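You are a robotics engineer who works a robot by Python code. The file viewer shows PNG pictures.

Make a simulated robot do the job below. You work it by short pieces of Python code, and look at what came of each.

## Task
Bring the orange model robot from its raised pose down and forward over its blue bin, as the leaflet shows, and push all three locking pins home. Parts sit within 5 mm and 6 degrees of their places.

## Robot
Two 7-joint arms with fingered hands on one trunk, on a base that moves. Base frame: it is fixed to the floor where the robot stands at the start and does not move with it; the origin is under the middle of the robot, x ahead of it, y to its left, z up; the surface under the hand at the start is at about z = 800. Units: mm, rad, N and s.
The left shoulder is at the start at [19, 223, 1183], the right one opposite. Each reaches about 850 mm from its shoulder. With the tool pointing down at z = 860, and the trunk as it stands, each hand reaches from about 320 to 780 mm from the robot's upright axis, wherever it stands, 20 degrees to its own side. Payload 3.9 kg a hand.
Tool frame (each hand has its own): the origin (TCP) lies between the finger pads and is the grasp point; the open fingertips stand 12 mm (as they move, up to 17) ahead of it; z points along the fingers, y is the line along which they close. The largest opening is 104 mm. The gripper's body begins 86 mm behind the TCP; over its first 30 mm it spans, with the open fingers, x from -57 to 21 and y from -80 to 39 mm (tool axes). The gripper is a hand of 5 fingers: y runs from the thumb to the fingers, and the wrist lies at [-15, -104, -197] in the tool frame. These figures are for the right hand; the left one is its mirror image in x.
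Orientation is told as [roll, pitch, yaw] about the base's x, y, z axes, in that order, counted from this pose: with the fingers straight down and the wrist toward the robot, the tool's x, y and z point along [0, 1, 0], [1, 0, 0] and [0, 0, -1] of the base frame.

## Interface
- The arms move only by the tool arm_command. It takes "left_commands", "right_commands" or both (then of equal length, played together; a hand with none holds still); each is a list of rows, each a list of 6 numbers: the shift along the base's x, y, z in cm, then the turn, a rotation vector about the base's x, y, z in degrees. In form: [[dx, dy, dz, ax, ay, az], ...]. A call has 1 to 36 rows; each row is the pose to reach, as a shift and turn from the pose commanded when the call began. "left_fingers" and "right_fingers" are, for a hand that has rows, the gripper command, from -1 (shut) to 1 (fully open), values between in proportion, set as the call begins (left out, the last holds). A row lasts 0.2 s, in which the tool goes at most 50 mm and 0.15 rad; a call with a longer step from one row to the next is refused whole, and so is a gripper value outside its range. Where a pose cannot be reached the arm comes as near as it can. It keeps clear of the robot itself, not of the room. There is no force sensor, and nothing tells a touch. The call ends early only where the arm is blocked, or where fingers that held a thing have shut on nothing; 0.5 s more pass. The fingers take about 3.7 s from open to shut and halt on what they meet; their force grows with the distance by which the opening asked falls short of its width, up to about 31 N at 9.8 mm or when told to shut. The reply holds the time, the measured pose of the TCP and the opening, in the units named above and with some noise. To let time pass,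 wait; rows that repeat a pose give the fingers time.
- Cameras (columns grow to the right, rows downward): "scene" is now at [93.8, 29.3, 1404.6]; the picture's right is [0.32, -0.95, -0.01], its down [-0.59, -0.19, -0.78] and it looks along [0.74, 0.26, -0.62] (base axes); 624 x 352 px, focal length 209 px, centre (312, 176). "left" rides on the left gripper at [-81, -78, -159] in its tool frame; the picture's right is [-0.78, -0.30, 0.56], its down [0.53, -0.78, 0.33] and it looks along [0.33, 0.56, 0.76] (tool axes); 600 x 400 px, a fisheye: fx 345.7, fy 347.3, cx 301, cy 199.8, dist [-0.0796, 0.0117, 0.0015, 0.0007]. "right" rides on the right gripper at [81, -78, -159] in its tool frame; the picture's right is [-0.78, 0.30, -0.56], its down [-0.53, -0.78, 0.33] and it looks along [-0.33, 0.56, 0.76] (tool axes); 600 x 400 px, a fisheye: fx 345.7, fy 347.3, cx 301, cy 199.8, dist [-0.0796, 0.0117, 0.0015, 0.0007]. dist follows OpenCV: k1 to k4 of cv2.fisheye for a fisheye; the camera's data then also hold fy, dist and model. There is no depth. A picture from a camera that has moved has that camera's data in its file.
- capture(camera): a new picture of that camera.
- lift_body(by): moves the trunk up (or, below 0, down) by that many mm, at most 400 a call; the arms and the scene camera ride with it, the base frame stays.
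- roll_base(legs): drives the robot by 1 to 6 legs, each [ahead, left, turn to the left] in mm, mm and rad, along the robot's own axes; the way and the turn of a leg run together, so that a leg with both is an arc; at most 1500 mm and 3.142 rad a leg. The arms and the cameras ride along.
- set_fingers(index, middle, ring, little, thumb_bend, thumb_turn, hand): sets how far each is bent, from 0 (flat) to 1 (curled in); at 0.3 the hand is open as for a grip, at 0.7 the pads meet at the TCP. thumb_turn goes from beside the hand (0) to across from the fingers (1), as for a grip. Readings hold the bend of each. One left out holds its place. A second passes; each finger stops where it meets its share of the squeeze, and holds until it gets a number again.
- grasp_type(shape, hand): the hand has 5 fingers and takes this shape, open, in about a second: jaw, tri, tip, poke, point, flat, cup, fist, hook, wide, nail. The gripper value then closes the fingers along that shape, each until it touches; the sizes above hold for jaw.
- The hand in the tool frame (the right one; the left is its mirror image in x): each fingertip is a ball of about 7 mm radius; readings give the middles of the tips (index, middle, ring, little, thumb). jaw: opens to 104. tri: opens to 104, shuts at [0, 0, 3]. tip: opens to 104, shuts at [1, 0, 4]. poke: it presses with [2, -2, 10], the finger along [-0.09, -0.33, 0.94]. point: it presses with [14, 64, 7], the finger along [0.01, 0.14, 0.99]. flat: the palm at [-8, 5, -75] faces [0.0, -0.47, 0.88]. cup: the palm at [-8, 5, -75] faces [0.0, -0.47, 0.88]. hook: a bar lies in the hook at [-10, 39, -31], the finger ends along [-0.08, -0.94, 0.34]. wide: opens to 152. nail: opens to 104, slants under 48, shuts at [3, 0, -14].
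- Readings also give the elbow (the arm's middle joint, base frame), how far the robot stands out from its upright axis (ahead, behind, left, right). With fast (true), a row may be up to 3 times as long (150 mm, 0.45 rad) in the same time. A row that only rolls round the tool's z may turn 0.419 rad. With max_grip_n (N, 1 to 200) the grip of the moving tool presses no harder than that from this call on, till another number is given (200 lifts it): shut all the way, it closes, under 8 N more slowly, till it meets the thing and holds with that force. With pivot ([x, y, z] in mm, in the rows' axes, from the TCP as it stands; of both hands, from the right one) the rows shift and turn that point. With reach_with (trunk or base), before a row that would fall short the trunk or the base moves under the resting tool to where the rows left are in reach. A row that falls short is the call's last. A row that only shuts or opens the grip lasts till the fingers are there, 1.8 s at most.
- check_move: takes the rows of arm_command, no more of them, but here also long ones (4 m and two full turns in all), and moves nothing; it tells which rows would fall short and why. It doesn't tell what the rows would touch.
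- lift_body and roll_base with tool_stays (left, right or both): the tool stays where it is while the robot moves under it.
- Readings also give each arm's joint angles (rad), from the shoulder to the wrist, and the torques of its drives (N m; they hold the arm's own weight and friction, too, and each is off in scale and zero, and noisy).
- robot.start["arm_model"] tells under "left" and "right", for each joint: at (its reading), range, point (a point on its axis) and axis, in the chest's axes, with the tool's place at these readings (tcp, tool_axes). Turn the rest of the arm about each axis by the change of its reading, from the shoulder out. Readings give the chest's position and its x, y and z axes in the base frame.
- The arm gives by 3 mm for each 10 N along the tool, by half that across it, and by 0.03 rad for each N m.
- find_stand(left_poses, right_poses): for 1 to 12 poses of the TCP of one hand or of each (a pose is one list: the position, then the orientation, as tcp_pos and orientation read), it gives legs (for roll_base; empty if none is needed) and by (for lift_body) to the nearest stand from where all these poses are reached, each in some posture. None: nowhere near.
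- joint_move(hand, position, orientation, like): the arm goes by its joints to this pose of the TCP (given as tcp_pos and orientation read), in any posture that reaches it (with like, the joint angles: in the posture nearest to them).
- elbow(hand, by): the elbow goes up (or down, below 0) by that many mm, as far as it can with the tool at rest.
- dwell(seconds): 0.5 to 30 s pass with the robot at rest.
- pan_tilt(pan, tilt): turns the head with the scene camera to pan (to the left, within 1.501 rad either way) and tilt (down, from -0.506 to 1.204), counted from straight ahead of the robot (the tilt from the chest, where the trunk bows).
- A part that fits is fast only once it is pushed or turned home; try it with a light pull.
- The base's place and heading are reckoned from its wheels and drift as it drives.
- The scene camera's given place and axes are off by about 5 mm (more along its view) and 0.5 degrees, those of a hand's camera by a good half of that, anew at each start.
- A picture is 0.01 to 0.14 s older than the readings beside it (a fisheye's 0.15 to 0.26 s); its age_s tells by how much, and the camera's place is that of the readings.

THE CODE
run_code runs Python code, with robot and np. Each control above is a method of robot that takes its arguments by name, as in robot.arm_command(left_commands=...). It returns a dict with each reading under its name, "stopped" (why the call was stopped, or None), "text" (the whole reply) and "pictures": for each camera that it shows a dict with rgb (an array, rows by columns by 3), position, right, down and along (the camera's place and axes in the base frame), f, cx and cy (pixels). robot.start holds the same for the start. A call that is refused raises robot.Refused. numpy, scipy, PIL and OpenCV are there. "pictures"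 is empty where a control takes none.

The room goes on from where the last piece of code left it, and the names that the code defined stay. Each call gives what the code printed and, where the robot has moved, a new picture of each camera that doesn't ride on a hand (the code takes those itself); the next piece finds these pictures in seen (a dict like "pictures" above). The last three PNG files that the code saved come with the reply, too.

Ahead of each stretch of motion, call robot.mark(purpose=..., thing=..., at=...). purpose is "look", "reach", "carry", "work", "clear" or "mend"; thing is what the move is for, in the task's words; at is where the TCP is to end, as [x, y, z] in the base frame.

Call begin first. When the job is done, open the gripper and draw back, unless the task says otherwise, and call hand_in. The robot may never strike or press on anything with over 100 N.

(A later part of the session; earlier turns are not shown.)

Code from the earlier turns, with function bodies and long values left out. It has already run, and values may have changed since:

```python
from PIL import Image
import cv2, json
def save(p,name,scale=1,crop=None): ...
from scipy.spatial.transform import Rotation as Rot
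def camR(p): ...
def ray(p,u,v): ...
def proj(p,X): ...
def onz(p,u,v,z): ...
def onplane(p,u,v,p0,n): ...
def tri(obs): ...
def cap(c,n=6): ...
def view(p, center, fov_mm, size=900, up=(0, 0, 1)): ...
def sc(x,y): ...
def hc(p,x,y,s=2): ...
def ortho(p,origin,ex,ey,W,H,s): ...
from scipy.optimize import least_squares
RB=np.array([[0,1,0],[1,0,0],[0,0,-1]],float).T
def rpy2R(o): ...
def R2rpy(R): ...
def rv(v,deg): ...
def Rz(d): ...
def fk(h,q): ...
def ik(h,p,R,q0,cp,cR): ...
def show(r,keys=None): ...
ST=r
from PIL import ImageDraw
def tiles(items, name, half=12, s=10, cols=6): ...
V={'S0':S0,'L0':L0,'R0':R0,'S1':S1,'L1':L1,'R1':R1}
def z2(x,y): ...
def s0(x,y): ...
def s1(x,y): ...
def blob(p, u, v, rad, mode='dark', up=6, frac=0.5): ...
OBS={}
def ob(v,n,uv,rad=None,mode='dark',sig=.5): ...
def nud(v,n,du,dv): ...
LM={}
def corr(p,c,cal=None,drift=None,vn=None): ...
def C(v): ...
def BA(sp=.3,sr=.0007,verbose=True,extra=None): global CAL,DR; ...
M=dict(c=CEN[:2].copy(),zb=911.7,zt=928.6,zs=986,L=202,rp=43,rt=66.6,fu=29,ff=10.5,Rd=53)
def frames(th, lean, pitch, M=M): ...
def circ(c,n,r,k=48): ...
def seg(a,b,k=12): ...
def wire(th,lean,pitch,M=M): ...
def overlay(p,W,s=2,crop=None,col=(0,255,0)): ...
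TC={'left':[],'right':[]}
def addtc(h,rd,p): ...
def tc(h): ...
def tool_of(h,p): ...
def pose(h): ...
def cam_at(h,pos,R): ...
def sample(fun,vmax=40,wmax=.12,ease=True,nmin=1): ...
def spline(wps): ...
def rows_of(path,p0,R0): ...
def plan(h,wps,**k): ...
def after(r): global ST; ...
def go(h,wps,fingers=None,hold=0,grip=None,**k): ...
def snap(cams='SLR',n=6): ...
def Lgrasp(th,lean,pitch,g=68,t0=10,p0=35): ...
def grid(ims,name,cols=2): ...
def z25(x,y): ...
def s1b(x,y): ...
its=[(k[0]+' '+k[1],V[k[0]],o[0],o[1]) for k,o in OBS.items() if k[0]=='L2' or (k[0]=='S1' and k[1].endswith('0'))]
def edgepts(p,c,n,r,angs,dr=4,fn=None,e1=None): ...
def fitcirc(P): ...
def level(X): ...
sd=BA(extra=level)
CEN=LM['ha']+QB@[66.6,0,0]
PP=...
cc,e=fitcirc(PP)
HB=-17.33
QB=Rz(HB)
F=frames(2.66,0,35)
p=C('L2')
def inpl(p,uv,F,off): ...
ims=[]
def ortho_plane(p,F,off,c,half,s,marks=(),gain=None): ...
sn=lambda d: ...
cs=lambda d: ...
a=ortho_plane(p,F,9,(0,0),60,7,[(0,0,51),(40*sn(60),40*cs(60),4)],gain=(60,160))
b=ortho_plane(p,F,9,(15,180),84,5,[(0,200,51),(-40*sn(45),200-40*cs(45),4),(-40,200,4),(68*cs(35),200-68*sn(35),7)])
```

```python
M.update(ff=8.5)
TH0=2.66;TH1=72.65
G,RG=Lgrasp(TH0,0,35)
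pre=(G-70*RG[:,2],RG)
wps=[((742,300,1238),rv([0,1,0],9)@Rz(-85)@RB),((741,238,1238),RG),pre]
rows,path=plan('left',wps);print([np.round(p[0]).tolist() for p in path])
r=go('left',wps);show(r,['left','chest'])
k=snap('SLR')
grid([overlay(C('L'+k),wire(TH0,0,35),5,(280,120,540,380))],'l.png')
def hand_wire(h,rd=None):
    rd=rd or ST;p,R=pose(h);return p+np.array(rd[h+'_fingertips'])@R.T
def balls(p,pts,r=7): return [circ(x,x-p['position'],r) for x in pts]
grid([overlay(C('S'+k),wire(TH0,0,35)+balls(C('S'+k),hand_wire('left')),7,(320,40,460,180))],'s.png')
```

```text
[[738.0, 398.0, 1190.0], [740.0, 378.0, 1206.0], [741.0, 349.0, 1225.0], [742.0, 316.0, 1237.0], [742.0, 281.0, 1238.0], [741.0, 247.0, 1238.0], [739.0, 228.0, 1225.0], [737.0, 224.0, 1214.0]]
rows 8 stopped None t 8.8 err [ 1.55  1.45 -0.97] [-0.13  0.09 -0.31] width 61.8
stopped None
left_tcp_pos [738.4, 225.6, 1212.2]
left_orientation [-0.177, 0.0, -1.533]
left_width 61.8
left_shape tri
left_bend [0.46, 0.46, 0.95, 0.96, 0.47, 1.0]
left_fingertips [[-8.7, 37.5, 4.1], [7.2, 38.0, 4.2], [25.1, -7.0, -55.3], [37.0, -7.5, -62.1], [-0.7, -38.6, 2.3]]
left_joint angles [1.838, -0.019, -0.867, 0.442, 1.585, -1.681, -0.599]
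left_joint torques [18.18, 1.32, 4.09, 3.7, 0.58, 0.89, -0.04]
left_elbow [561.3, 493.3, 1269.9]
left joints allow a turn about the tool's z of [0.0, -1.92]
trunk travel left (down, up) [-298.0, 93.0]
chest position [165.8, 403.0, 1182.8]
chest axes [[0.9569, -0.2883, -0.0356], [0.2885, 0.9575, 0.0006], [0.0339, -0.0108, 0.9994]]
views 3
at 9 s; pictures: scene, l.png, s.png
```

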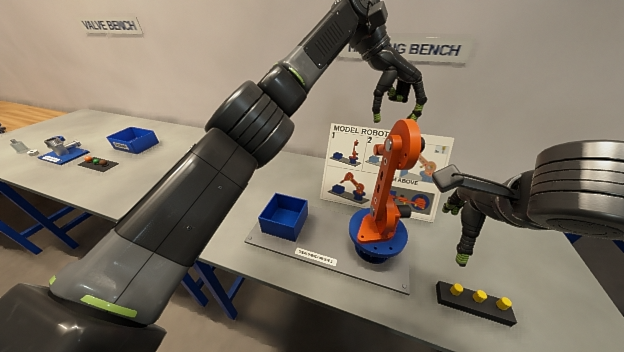

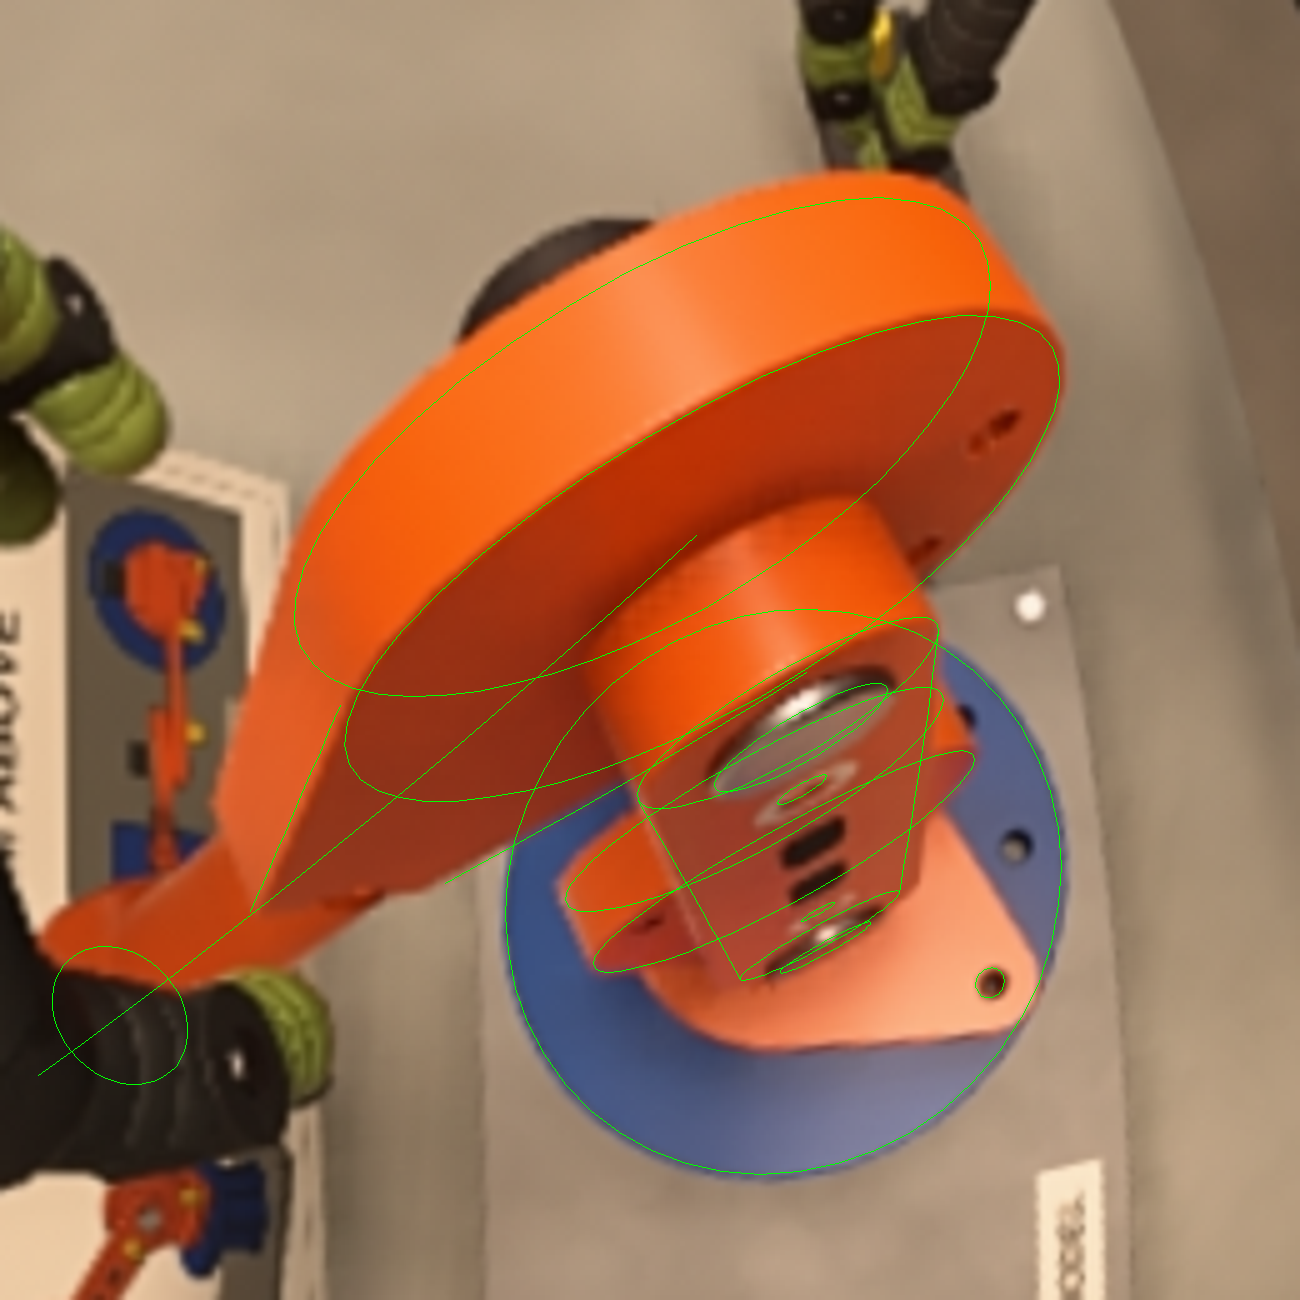

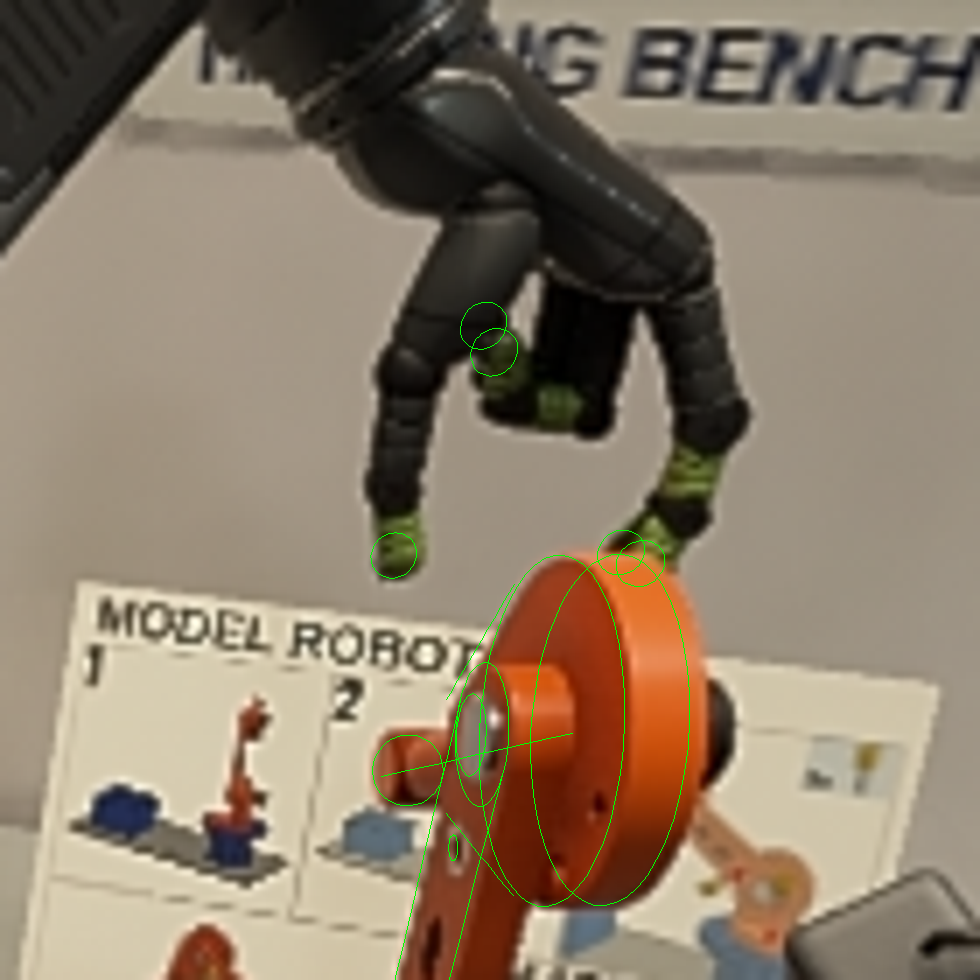

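```python
def auto(v,names,rad=7,mode='dark'):
    for n in names: ob(v,n,tuple(proj(C(v),LM[n])[0]),rad,mode)
auto('L3',['scFR'],6,'bright')
def l3(x,y): return (280+(x+.5)/5-.5,120+(y+.5)/5-.5)
ob('L3','ha',l3(1016,847));ob('L3','tab0',l3(991.5,982));ob('L3','labBR',l3(1035,1174));ob('L3','labFR',l3(1100,1159));ob('L3','eh0',l3(806,794));ob('L3','ecap0',l3(805,742));ob('L3','e2_0',l3(994,432));ob('L3','lfBR',l3(289,484),sig=1)
sd=BA(extra=level)
for n in ('ha','hb','tab0','eh0','ecap0','sh0','e2_0','p1'): print(n,np.round(LM[n],1),np.round(sd[n],1))
def centre():
    return (LM['ha'][:2]+(QB@[66.63,0,0])[:2]+LM['hb'][:2]+(Rz(HB+35)@[66.63,0,0])[:2])/2
print(centre(),M['c']);M['c']=centre();dz=LM['ha'][2]-M['zb']
for kk in ('zb','zt','zs'): M[kk]+=dz
F=frames(TH0,0,35)
for n in ('eh0','ecap0','sh0','scap0','e2_0'):
    d=LM[n]-F['S'];print(n,np.round([d@F['a'],d@F['n'],d[2]],1))
```

```text
L0 rms 0.41 [] [-0.1  0.1  0.1  0.2 -0.   0.1]
L1 rms 0.27 [] [ 0.1 -0.1 -0.  -0.3 -0.2 -0.1]
L2 rms 0.28 [] [-0.2  0.1 -0.   0.3  0.1 -0.2]
L3 rms 0.21 [] [ 0.1 -0.  -0.1  0.   0.   0.1]
R0 rms 0.46 [('labBR', [0.0, 1.3]), ('labFR', [-1.1, -0.3])] [ 0.  -0.1 -0.  -0.2  0.  -0.1]
R1 rms 0.25 [] [ 0.   0.1  0.   0.2 -0.   0.1]
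S0 rms 0.21 [] [ 0.  -0.   0.  -0.  -0.2 -0.2]
S1 rms 0.26 [] [-0.   0.  -0.   0.1  0.2  0.2]
S [ 4.   1.3  2.8  5.8  5.8 -1.4] [1.8 2.4 2.1 2.8 2.9 2.7]
L [ 0.2 -1.3 -0.5  0.4  3.2 -0.7] [1.5 1.4 1.8 2.  2.4 2.4]
R [ 2.7  0.8  1.9 -4.6 -2.1  1.8] [1.8 1.5 1.8 2.8 2.4 2.4]
drift [-0.936  3.094  0.002]
ha [604.9 241.6 911.6] [0.8 1.  2.8]
hb [605.  201.6 911.6] [0.9 1.1 2.8]
tab0 [627.7 274.5 927.9] [0.8 0.9 2.8]
eh0 [ 667.3  249.4 1144.9] [0.9 1.  2.5]
ecap0 [ 667.5  252.  1184.6] [0.9 1.  2.5]
sh0 [ 667.3  248.8 1025. ] [0.9 1.4 3. ]
e2_0 [ 628.4  228.4 1185.2] [0.9 1.  2.4]
p1 [529.9  46.4 867.1] [1.3 1.8 3.1]
[668.454 221.814] [668.742 221.306]
eh0 [  0.1  27.6 160.2]
ecap0 [  0.4  30.2 200. ]
sh0 [ 0.1 27.  40.4]
scap0 [ 0.5 28.2 -1.8]
e2_0 [-39.7   8.5 200.6]
at 9 s; pictures: none, as the robot has not moved
```

```python
M.update(fu=27.3)
def Lgrasp(th,lean,pitch,g=68,t0=10,p0=35,off=-1.7):
    F=frames(th,lean,pitch)
    return F['E']+g*F['df']+off*F['n'], rv(F['n'],t0+pitch-p0)@Rz(th-90)@RB
G,RG=Lgrasp(TH0,0,35)
r=go('left',[(G,RG)],fingers=-0.15,vmax=30);show(r,['left_f','left_j','chest'])
k=snap('SL')
a=overlay(C('L'+k),wire(TH0,0,35)+balls(C('L'+k),hand_wire('left')),3,(200,50,520,370))
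b=overlay(C('S'+k),balls(C('S'+k),hand_wire('left')),7,(320,60,457,197))
grid([a,b],'a.png')
F=frames(TH0,0,35);print((hand_wire('left')-F['E'])@np.array([F['df'],F['n'],np.cross(F['df'],F['n'])]).T)
```

```text
rows 5 stopped None t 10.9 err [-1.63  1.27 -0.37] [0.17 0.02 0.07] width 43.2
stopped None
left_fingertips [[-8.2, 29.5, 3.6], [8.9, 28.9, 4.1], [25.1, -7.0, -55.3], [35.6, -7.2, -62.2], [-0.5, -29.6, 2.8]]
left_joint angles [1.632, 0.127, -0.929, 0.855, 1.604, -1.576, -0.424]
left_joint torques [18.26, -0.19, 6.12, 3.25, 0.54, 0.82, -0.07]
chest position [164.2, 402.0, 1183.7]
chest axes [[0.9569, -0.2884, -0.0345], [0.2886, 0.9575, 0.0008], [0.0328, -0.0108, 0.9994]]
views 4
[[ 61.093 -29.862  -7.982]
 [ 76.802 -29.23   -1.21 ]
 [ 66.291   6.532  59.537]
 [ 72.893   6.732  70.227]
 [ 67.569  29.249  -3.899]]
at 11 s; pictures: scene, a.png
```

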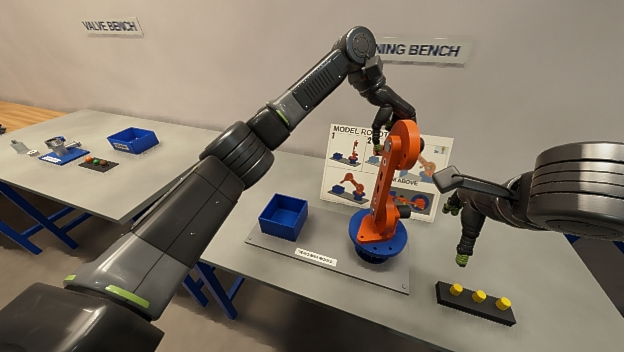

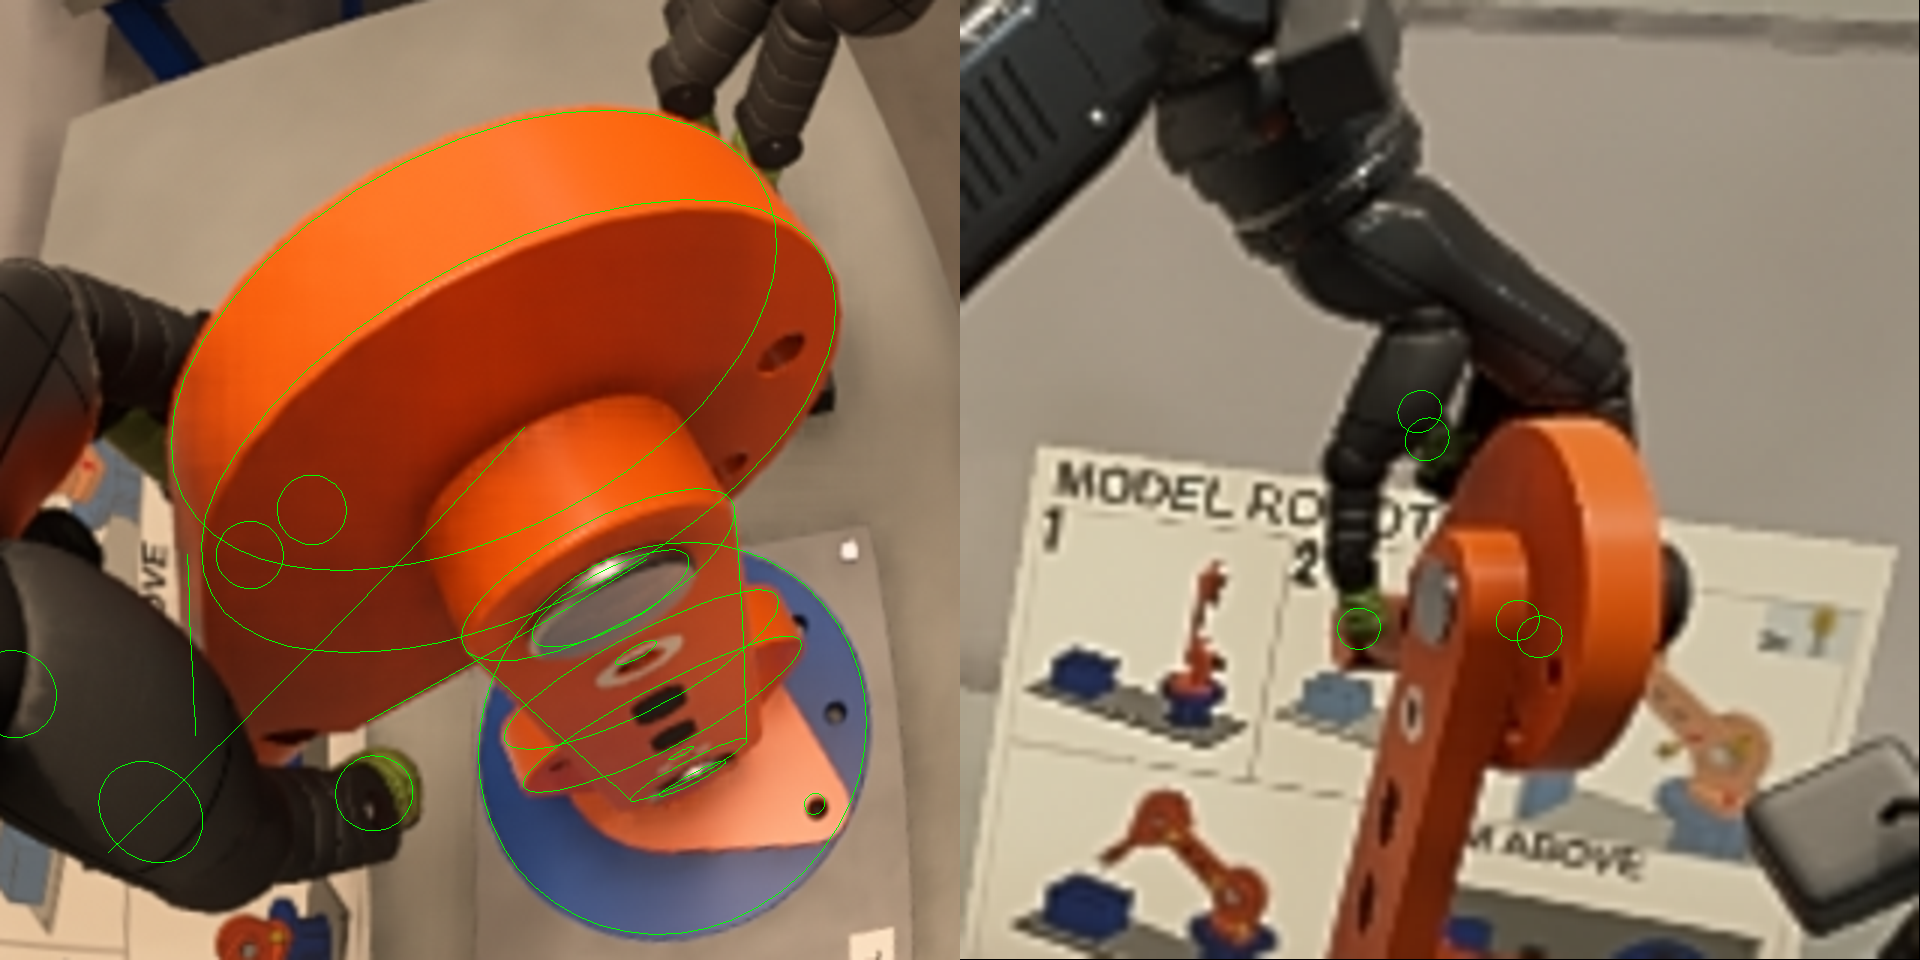

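```python
p=cap('left');print(p['position'],V['L4']['position'],p['along'],V['L4']['along'],p['age_s'])
def shift(a,b,box):
    x0,y0,x1,y1=box;A=a['rgb'][y0:y1,x0:x1].astype(np.float32).mean(2);B=b['rgb'][y0:y1,x0:x1].astype(np.float32).mean(2)
    Wm=np.eye(2,3,dtype=np.float32);cc_,Wm=cv2.findTransformECC(A,B,Wm,cv2.MOTION_TRANSLATION,(3,100,1e-6),None,1);return np.round(Wm[:,2],2),round(cc_,3)
print(shift(V['L4'],p,(370,225,440,290)),shift(V['L4'],p,(470,220,500,250)))
print(robot.capture(camera='right')['pictures']['right']['position'],V['R3']['position'],V['R1']['position'])
print(robot.capture(camera='scene')['pictures']['scene']['position'],[V['S%d'%i]['position'] for i in (1,2,3,4)])
pr=cap('right');print(shift(V['R1'],V['R3'],(85,145,180,225)),proj(V['R3'],LM['ha'])-proj(V['R1'],LM['ha']),shift(V['R1'],pr,(85,145,180,225)),proj(pr,LM['ha'])-proj(V['R1'],LM['ha']))
print(ST['robot x, y, heading'])
for h in TC: print(h,np.array([t[0] for t in TC[h]]),np.array([Rot.from_matrix(t[1].T@tc(h)[1]).as_rotvec() for t in TC[h]])*1e3)
```

```text
[ 666.2  298.4 1317.7] [ 666.2  298.4 1317.7] [ 0.223 -0.543 -0.81 ] [ 0.223 -0.543 -0.81 ] 0.187
(array([-0., -0.], dtype=float32), 1.0) (array([ 0., -0.], dtype=float32), 1.0)
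[ 483.6  240.5 1234.2] [ 484.   240.9 1234.2] [ 484.4  241.7 1233.6]
[ 281.2  397.6 1404.6] [array([ 281.4,  400.2, 1404.6]), array([ 281.2,  398.8, 1404.6]), array([ 282. ,  397.8, 1403.3]), array([ 281.2,  397.6, 1404.6])]
(array([ 0.02, -0.06], dtype=float32), 0.972) [[ 0.053 -0.385]] (array([-0.56, -0.59], dtype=float32), 0.983) [[-0.14 -0.77]]
[178.5, 396.9, -0.288]
left [[  2.845  37.251 192.688]
 [  1.516  35.236 193.159]
 [  3.595  36.89  191.862]
 [  4.025  37.589 192.993]
 [  2.733  36.801 193.338]
 [  2.124  36.548 191.388]] [[ 1.359 -0.481  1.426]
 [ 0.226 -0.478 -1.606]
 [ 2.567 -0.809  0.586]
 [-1.434  0.684  2.382]
 [-2.799  0.802 -2.874]
 [ 0.082  0.282  0.086]]
right [[ -2.379  36.401 193.224]
 [ -3.75   34.762 192.664]
 [ -2.027  35.791 193.361]
 [ -1.94   35.665 193.356]
 [ -2.584  35.726 193.329]
 [ -2.534  35.686 193.364]] [[-1.941  0.594  3.411]
 [-2.153 -0.855 -0.58 ]
 [ 1.298  0.05   0.38 ]
 [ 0.962  0.304  0.179]
 [ 0.984  0.798 -1.645]
 [ 0.849 -0.891 -1.745]]
at 11 s; pictures: none, as the robot has not moved
```

```python
r=after(robot.arm_command(left_commands=[[0,0,0,0,0,0]],left_fingers=-1));show(r,['time','left'])
k=snap('SLR')
a=overlay(C('L'+k),wire(TH0,0,35)+balls(C('L'+k),hand_wire('left')),3,(200,50,520,370))
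b=overlay(C('S'+k),balls(C('S'+k),hand_wire('left')),7,(320,60,457,197))
grid([a,b],'a.png')
F=frames(TH0,0,35);print((hand_wire('left')-F['E'])@np.array([F['df'],F['n'],np.cross(F['df'],F['n'])]).T)
```

```text
stopped None
time 12.9
left_tcp_pos [723.1, 223.5, 1145.8]
left_orientation [-0.175, 0.002, -1.519]
left_width 13.3
left_shape tri
left_bend [0.64, 0.64, 0.99, 1.0, 0.64, 1.0]
left_fingertips [[-7.1, 14.8, 3.9], [5.4, 15.2, 4.3], [26.0, -7.6, -61.0], [35.2, -6.8, -67.1], [-1.3, -14.1, 1.5]]
left_joint angles [1.632, 0.127, -0.929, 0.857, 1.604, -1.574, -0.422]
left_joint torques [18.85, 0.54, 6.32, 2.95, 0.63, 0.11, -0.07]
left_elbow [585.6, 536.5, 1202.7]
left joints allow a turn about the tool's z of [0.349, -2.269]
trunk travel left (down, up) [-298.0, 93.0]
views 5
[[ 63.46  -16.893  -7.19 ]
 [ 74.955 -17.253  -2.258]
 [ 65.894   5.603  65.593]
 [ 71.647   4.831  75.016]
 [ 67.612  12.025  -2.595]]
at 13 s; pictures: scene, a.png
```

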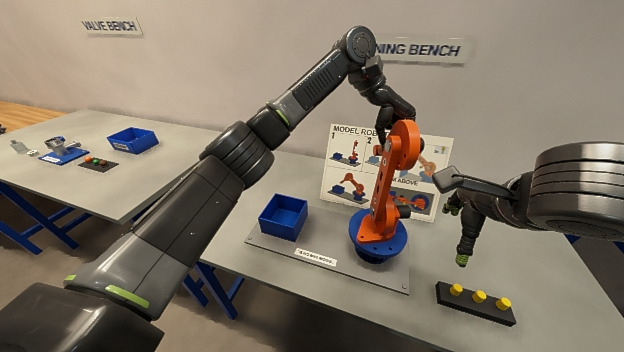

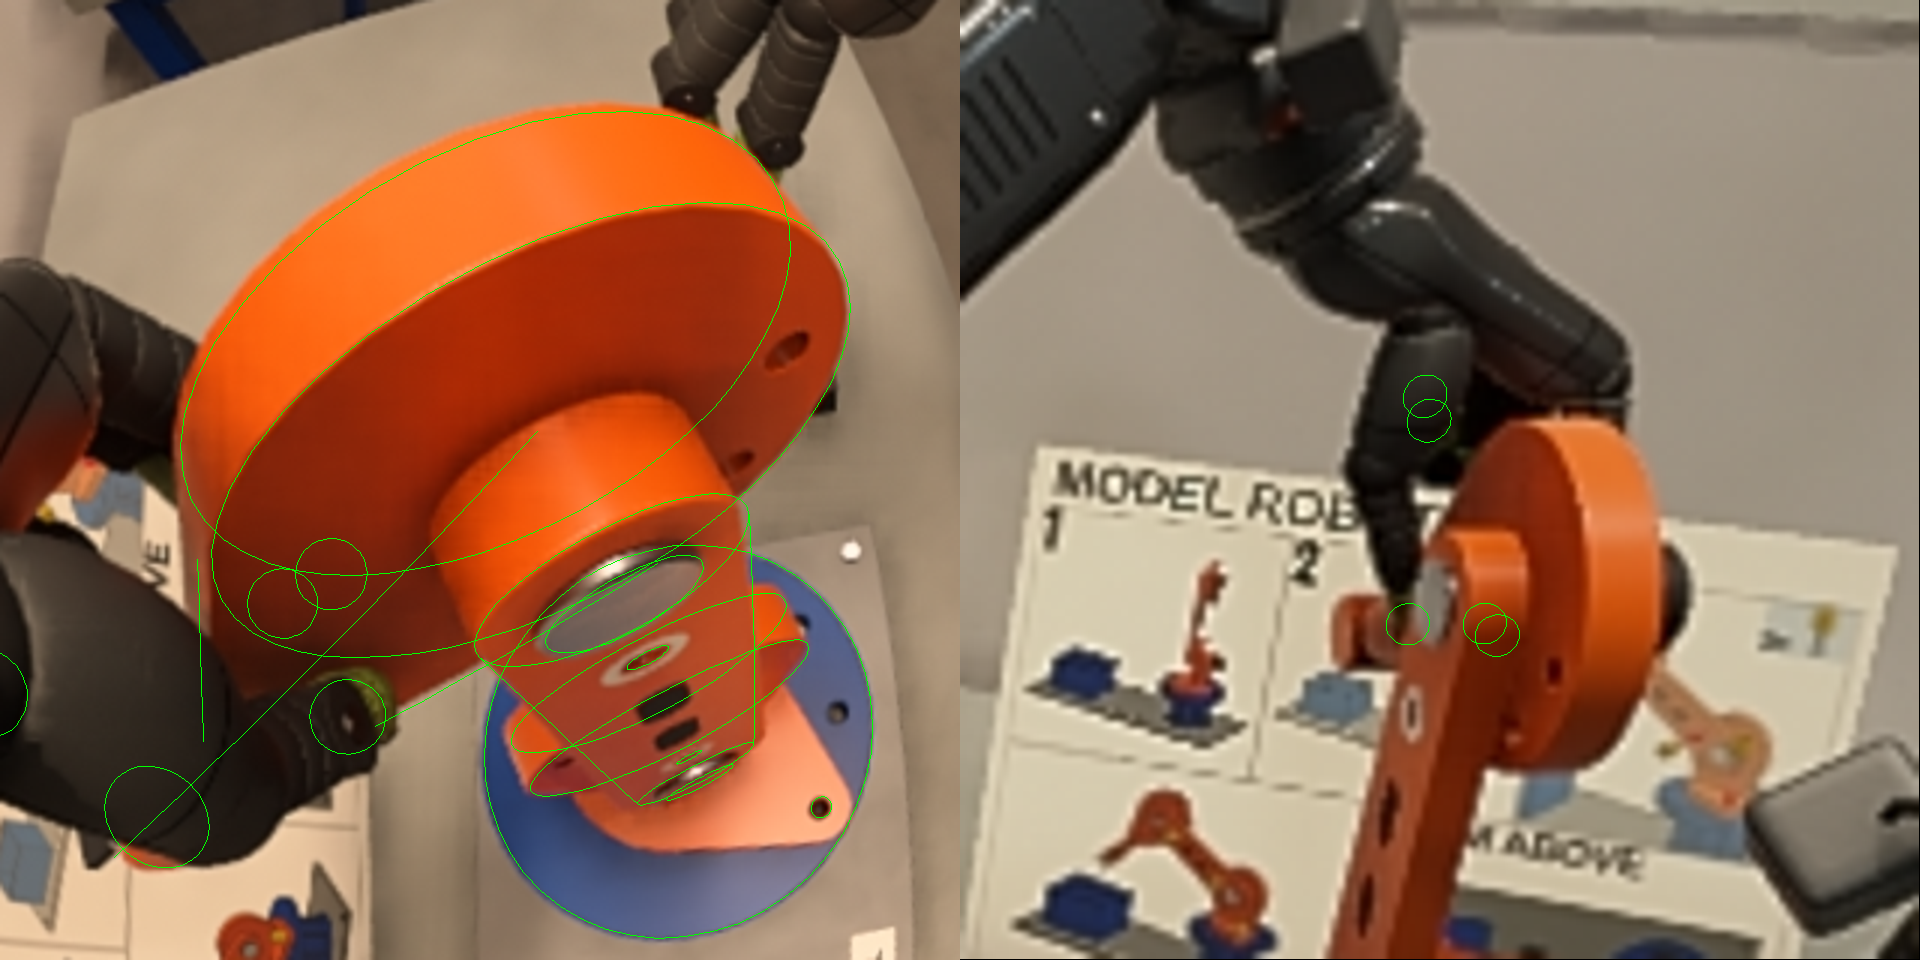

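```python
def fore(th,lean,pitch):
    F=frames(th,lean,pitch);return F['E'],np.array([F['df'],F['n'],np.cross(F['df'],F['n'])]).T
pL,RL=pose('left');E0,Q0=fore(TH0,0,35)
GRP=(Q0.T@(pL-E0),Q0.T@RL);GRP=((GRP[0]+[66.9,-0.4,-1.2])/2,GRP[1]);print(GRP[0])
def Lhand(j):
    E,Q=fore(*j);return E+Q@GRP[0],Q@GRP[1]
J0=np.array([TH0,0,35.]);J1=np.array([TH1,60,50.])
def swing(ja,jb,check=False,hold=0,**k):
    path=sample(lambda s:Lhand(ja+(jb-ja)*s),**k);rows=rows_of(path,*Lhand(ja));rows+=[rows[-1]]*hold
    if check: print(len(rows),robot.check_move(left_commands=rows)['text']);return
    r=after(robot.arm_command(left_commands=rows));p,R=pose('left')
    print('rows',len(rows),'stopped',r['stopped'],'t',r['time'],'err',np.round(p-path[-1][0],2),np.round(np.degrees(Rot.from_matrix(R@path[-1][1].T).as_rotvec()),2),'width',r['left_width']);return r
swing(J0,J1,check=True,vmax=25,wmax=.08)
robot.mark(purpose='work',thing='orange model robot: down and forward over its blue bin',at=[round(float(x)) for x in Lhand(J1)[0]])
JC=J0+(J1-J0)*[.2,.3,.3]
r=swing(J0,JC,vmax=14,wmax=.06);show(r,['left'])
k=snap('SLR')
a=overlay(C('L'+k),wire(*JC)+balls(C('L'+k),hand_wire('left')),2.5,(220,50,560,370))
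b=overlay(C('S'+k),wire(*JC),5,(290,100,450,260))
grid([a,b],'a.png')
```

```text
[67.548 -1.236 -0.934]
18 every row is in reach
left fingertips at the last pose, as now bent (base frame): [[744.0, 417.0, 1033.0], [748.0, 428.0, 1028.0], [740.0, 477.0, 1078.0], [744.0, 489.0, 1079.0], [719.0, 431.0, 1032.0]]
rows 7 stopped None t 14.7 err [-2.58 -0.77  0.03] [-0.02  0.12 -0.36] width 13.2
stopped None
left_tcp_pos [774.7, 252.7, 1132.3]
left_orientation [-0.256, 0.001, -1.283]
left_width 13.2
left_shape tri
left_bend [0.64, 0.64, 1.0, 1.0, 0.64, 1.0]
left_fingertips [[-7.1, 14.8, 3.9], [5.4, 15.2, 4.3], [24.8, -5.3, -64.3], [37.0, -5.1, -71.0], [-1.3, -14.1, 1.5]]
left_joint angles [1.625, 0.164, -0.915, 0.723, 1.562, -1.52, -0.353]
left_joint torques [20.63, 3.69, 5.84, 2.5, -0.22, 1.14, -0.21]
left_elbow [587.8, 548.7, 1202.6]
left joints allow a turn about the tool's z of [0.175, -1.92]
trunk travel left (down, up) [-298.0, 93.0]
views 6
at 15 s; pictures: scene, a.png
```

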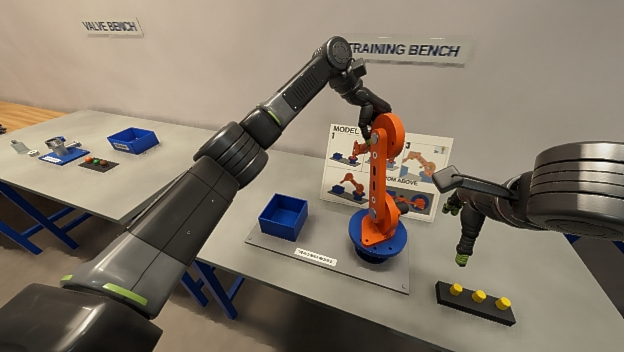

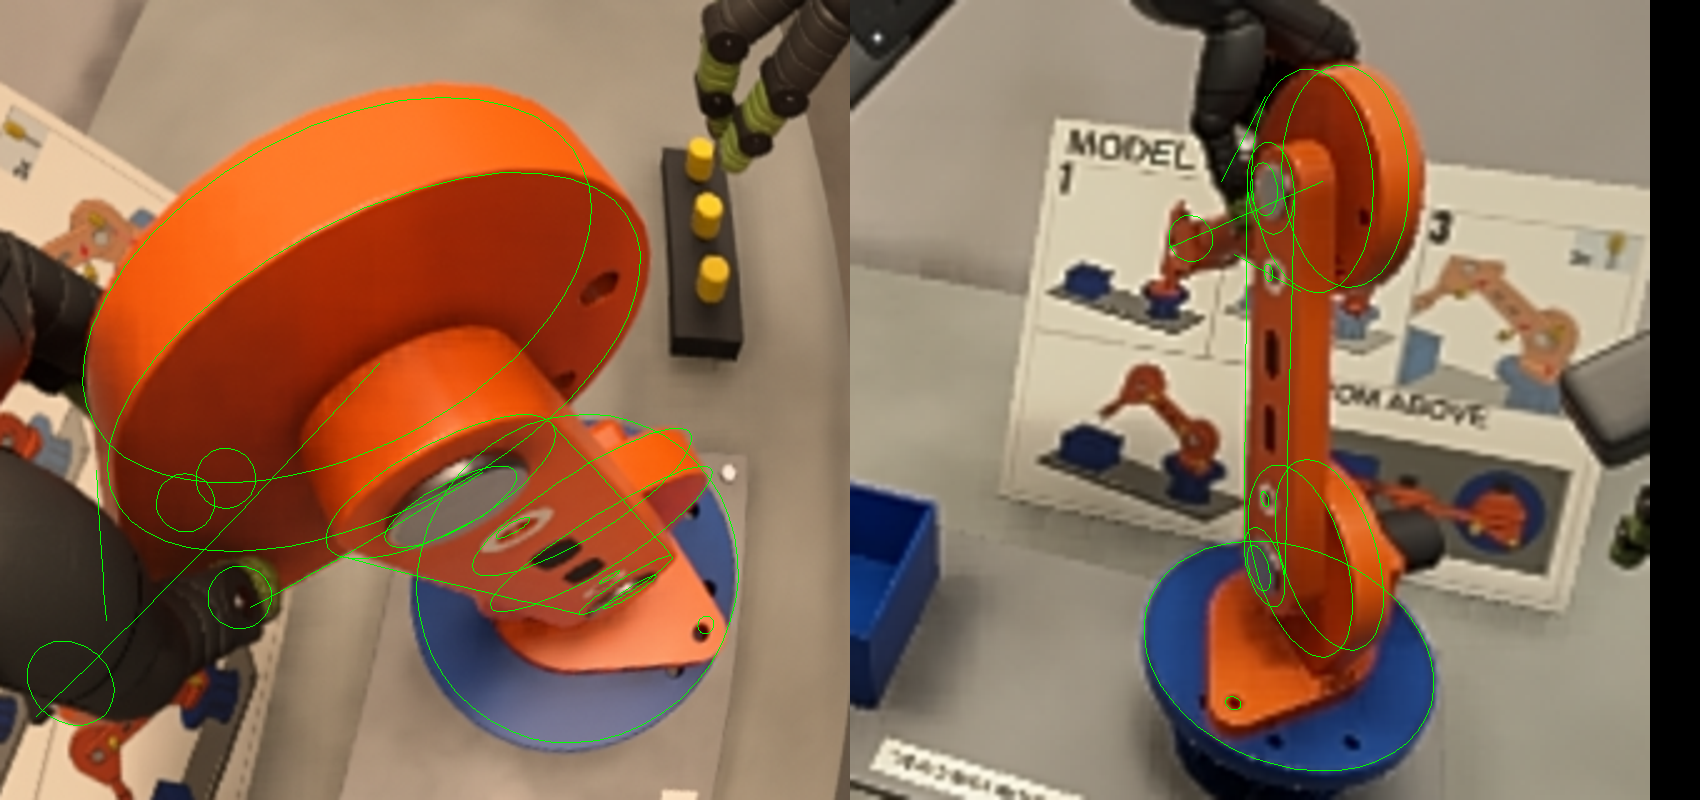

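```python
JN=J1-[0.3,0.2,-0.5]
r=swing(JC,JN,vmax=22,wmax=.08);JC=JN;show(r,['left'])
k=snap('SLR')
a=overlay(C('L'+k),wire(*J1),4,(240,60,600,330))
a.save('l.png')
overlay(C('S'+k),wire(*J1),7,(260,140,430,280)).save('s.png')
overlay(C('R'+k),wire(*J1),5,(0,0,280,240)).save('r.png')
```

```text
rows 15 stopped None t 18.1 err [-2.46 -1.72  0.51] [-0.52 -0.01 -0.27] width 12.4
stopped None
left_tcp_pos [732.6, 425.2, 1033.4]
left_orientation [-0.452, -0.002, -0.31]
left_width 12.4
left_shape tri
left_bend [0.64, 0.65, 1.0, 1.0, 0.64, 1.0]
left_fingertips [[-9.8, 14.4, 4.7], [11.4, 13.2, 3.8], [24.8, -3.8, -65.4], [37.0, -5.1, -71.0], [-0.6, -13.9, 2.0]]
left_joint angles [1.161, 0.963, -0.92, 1.895, 1.203, -1.166, 0.969]
left_joint torques [12.22, 7.77, 8.76, 0.96, -0.58, -0.02, -0.25]
left_elbow [517.1, 801.3, 1107.0]
left joints allow a turn about the tool's z of [3.142, -2.618]
trunk travel left (down, up) [-298.0, 93.0]
views 7
at 18 s; pictures: scene, l.png, s.png, r.png
```

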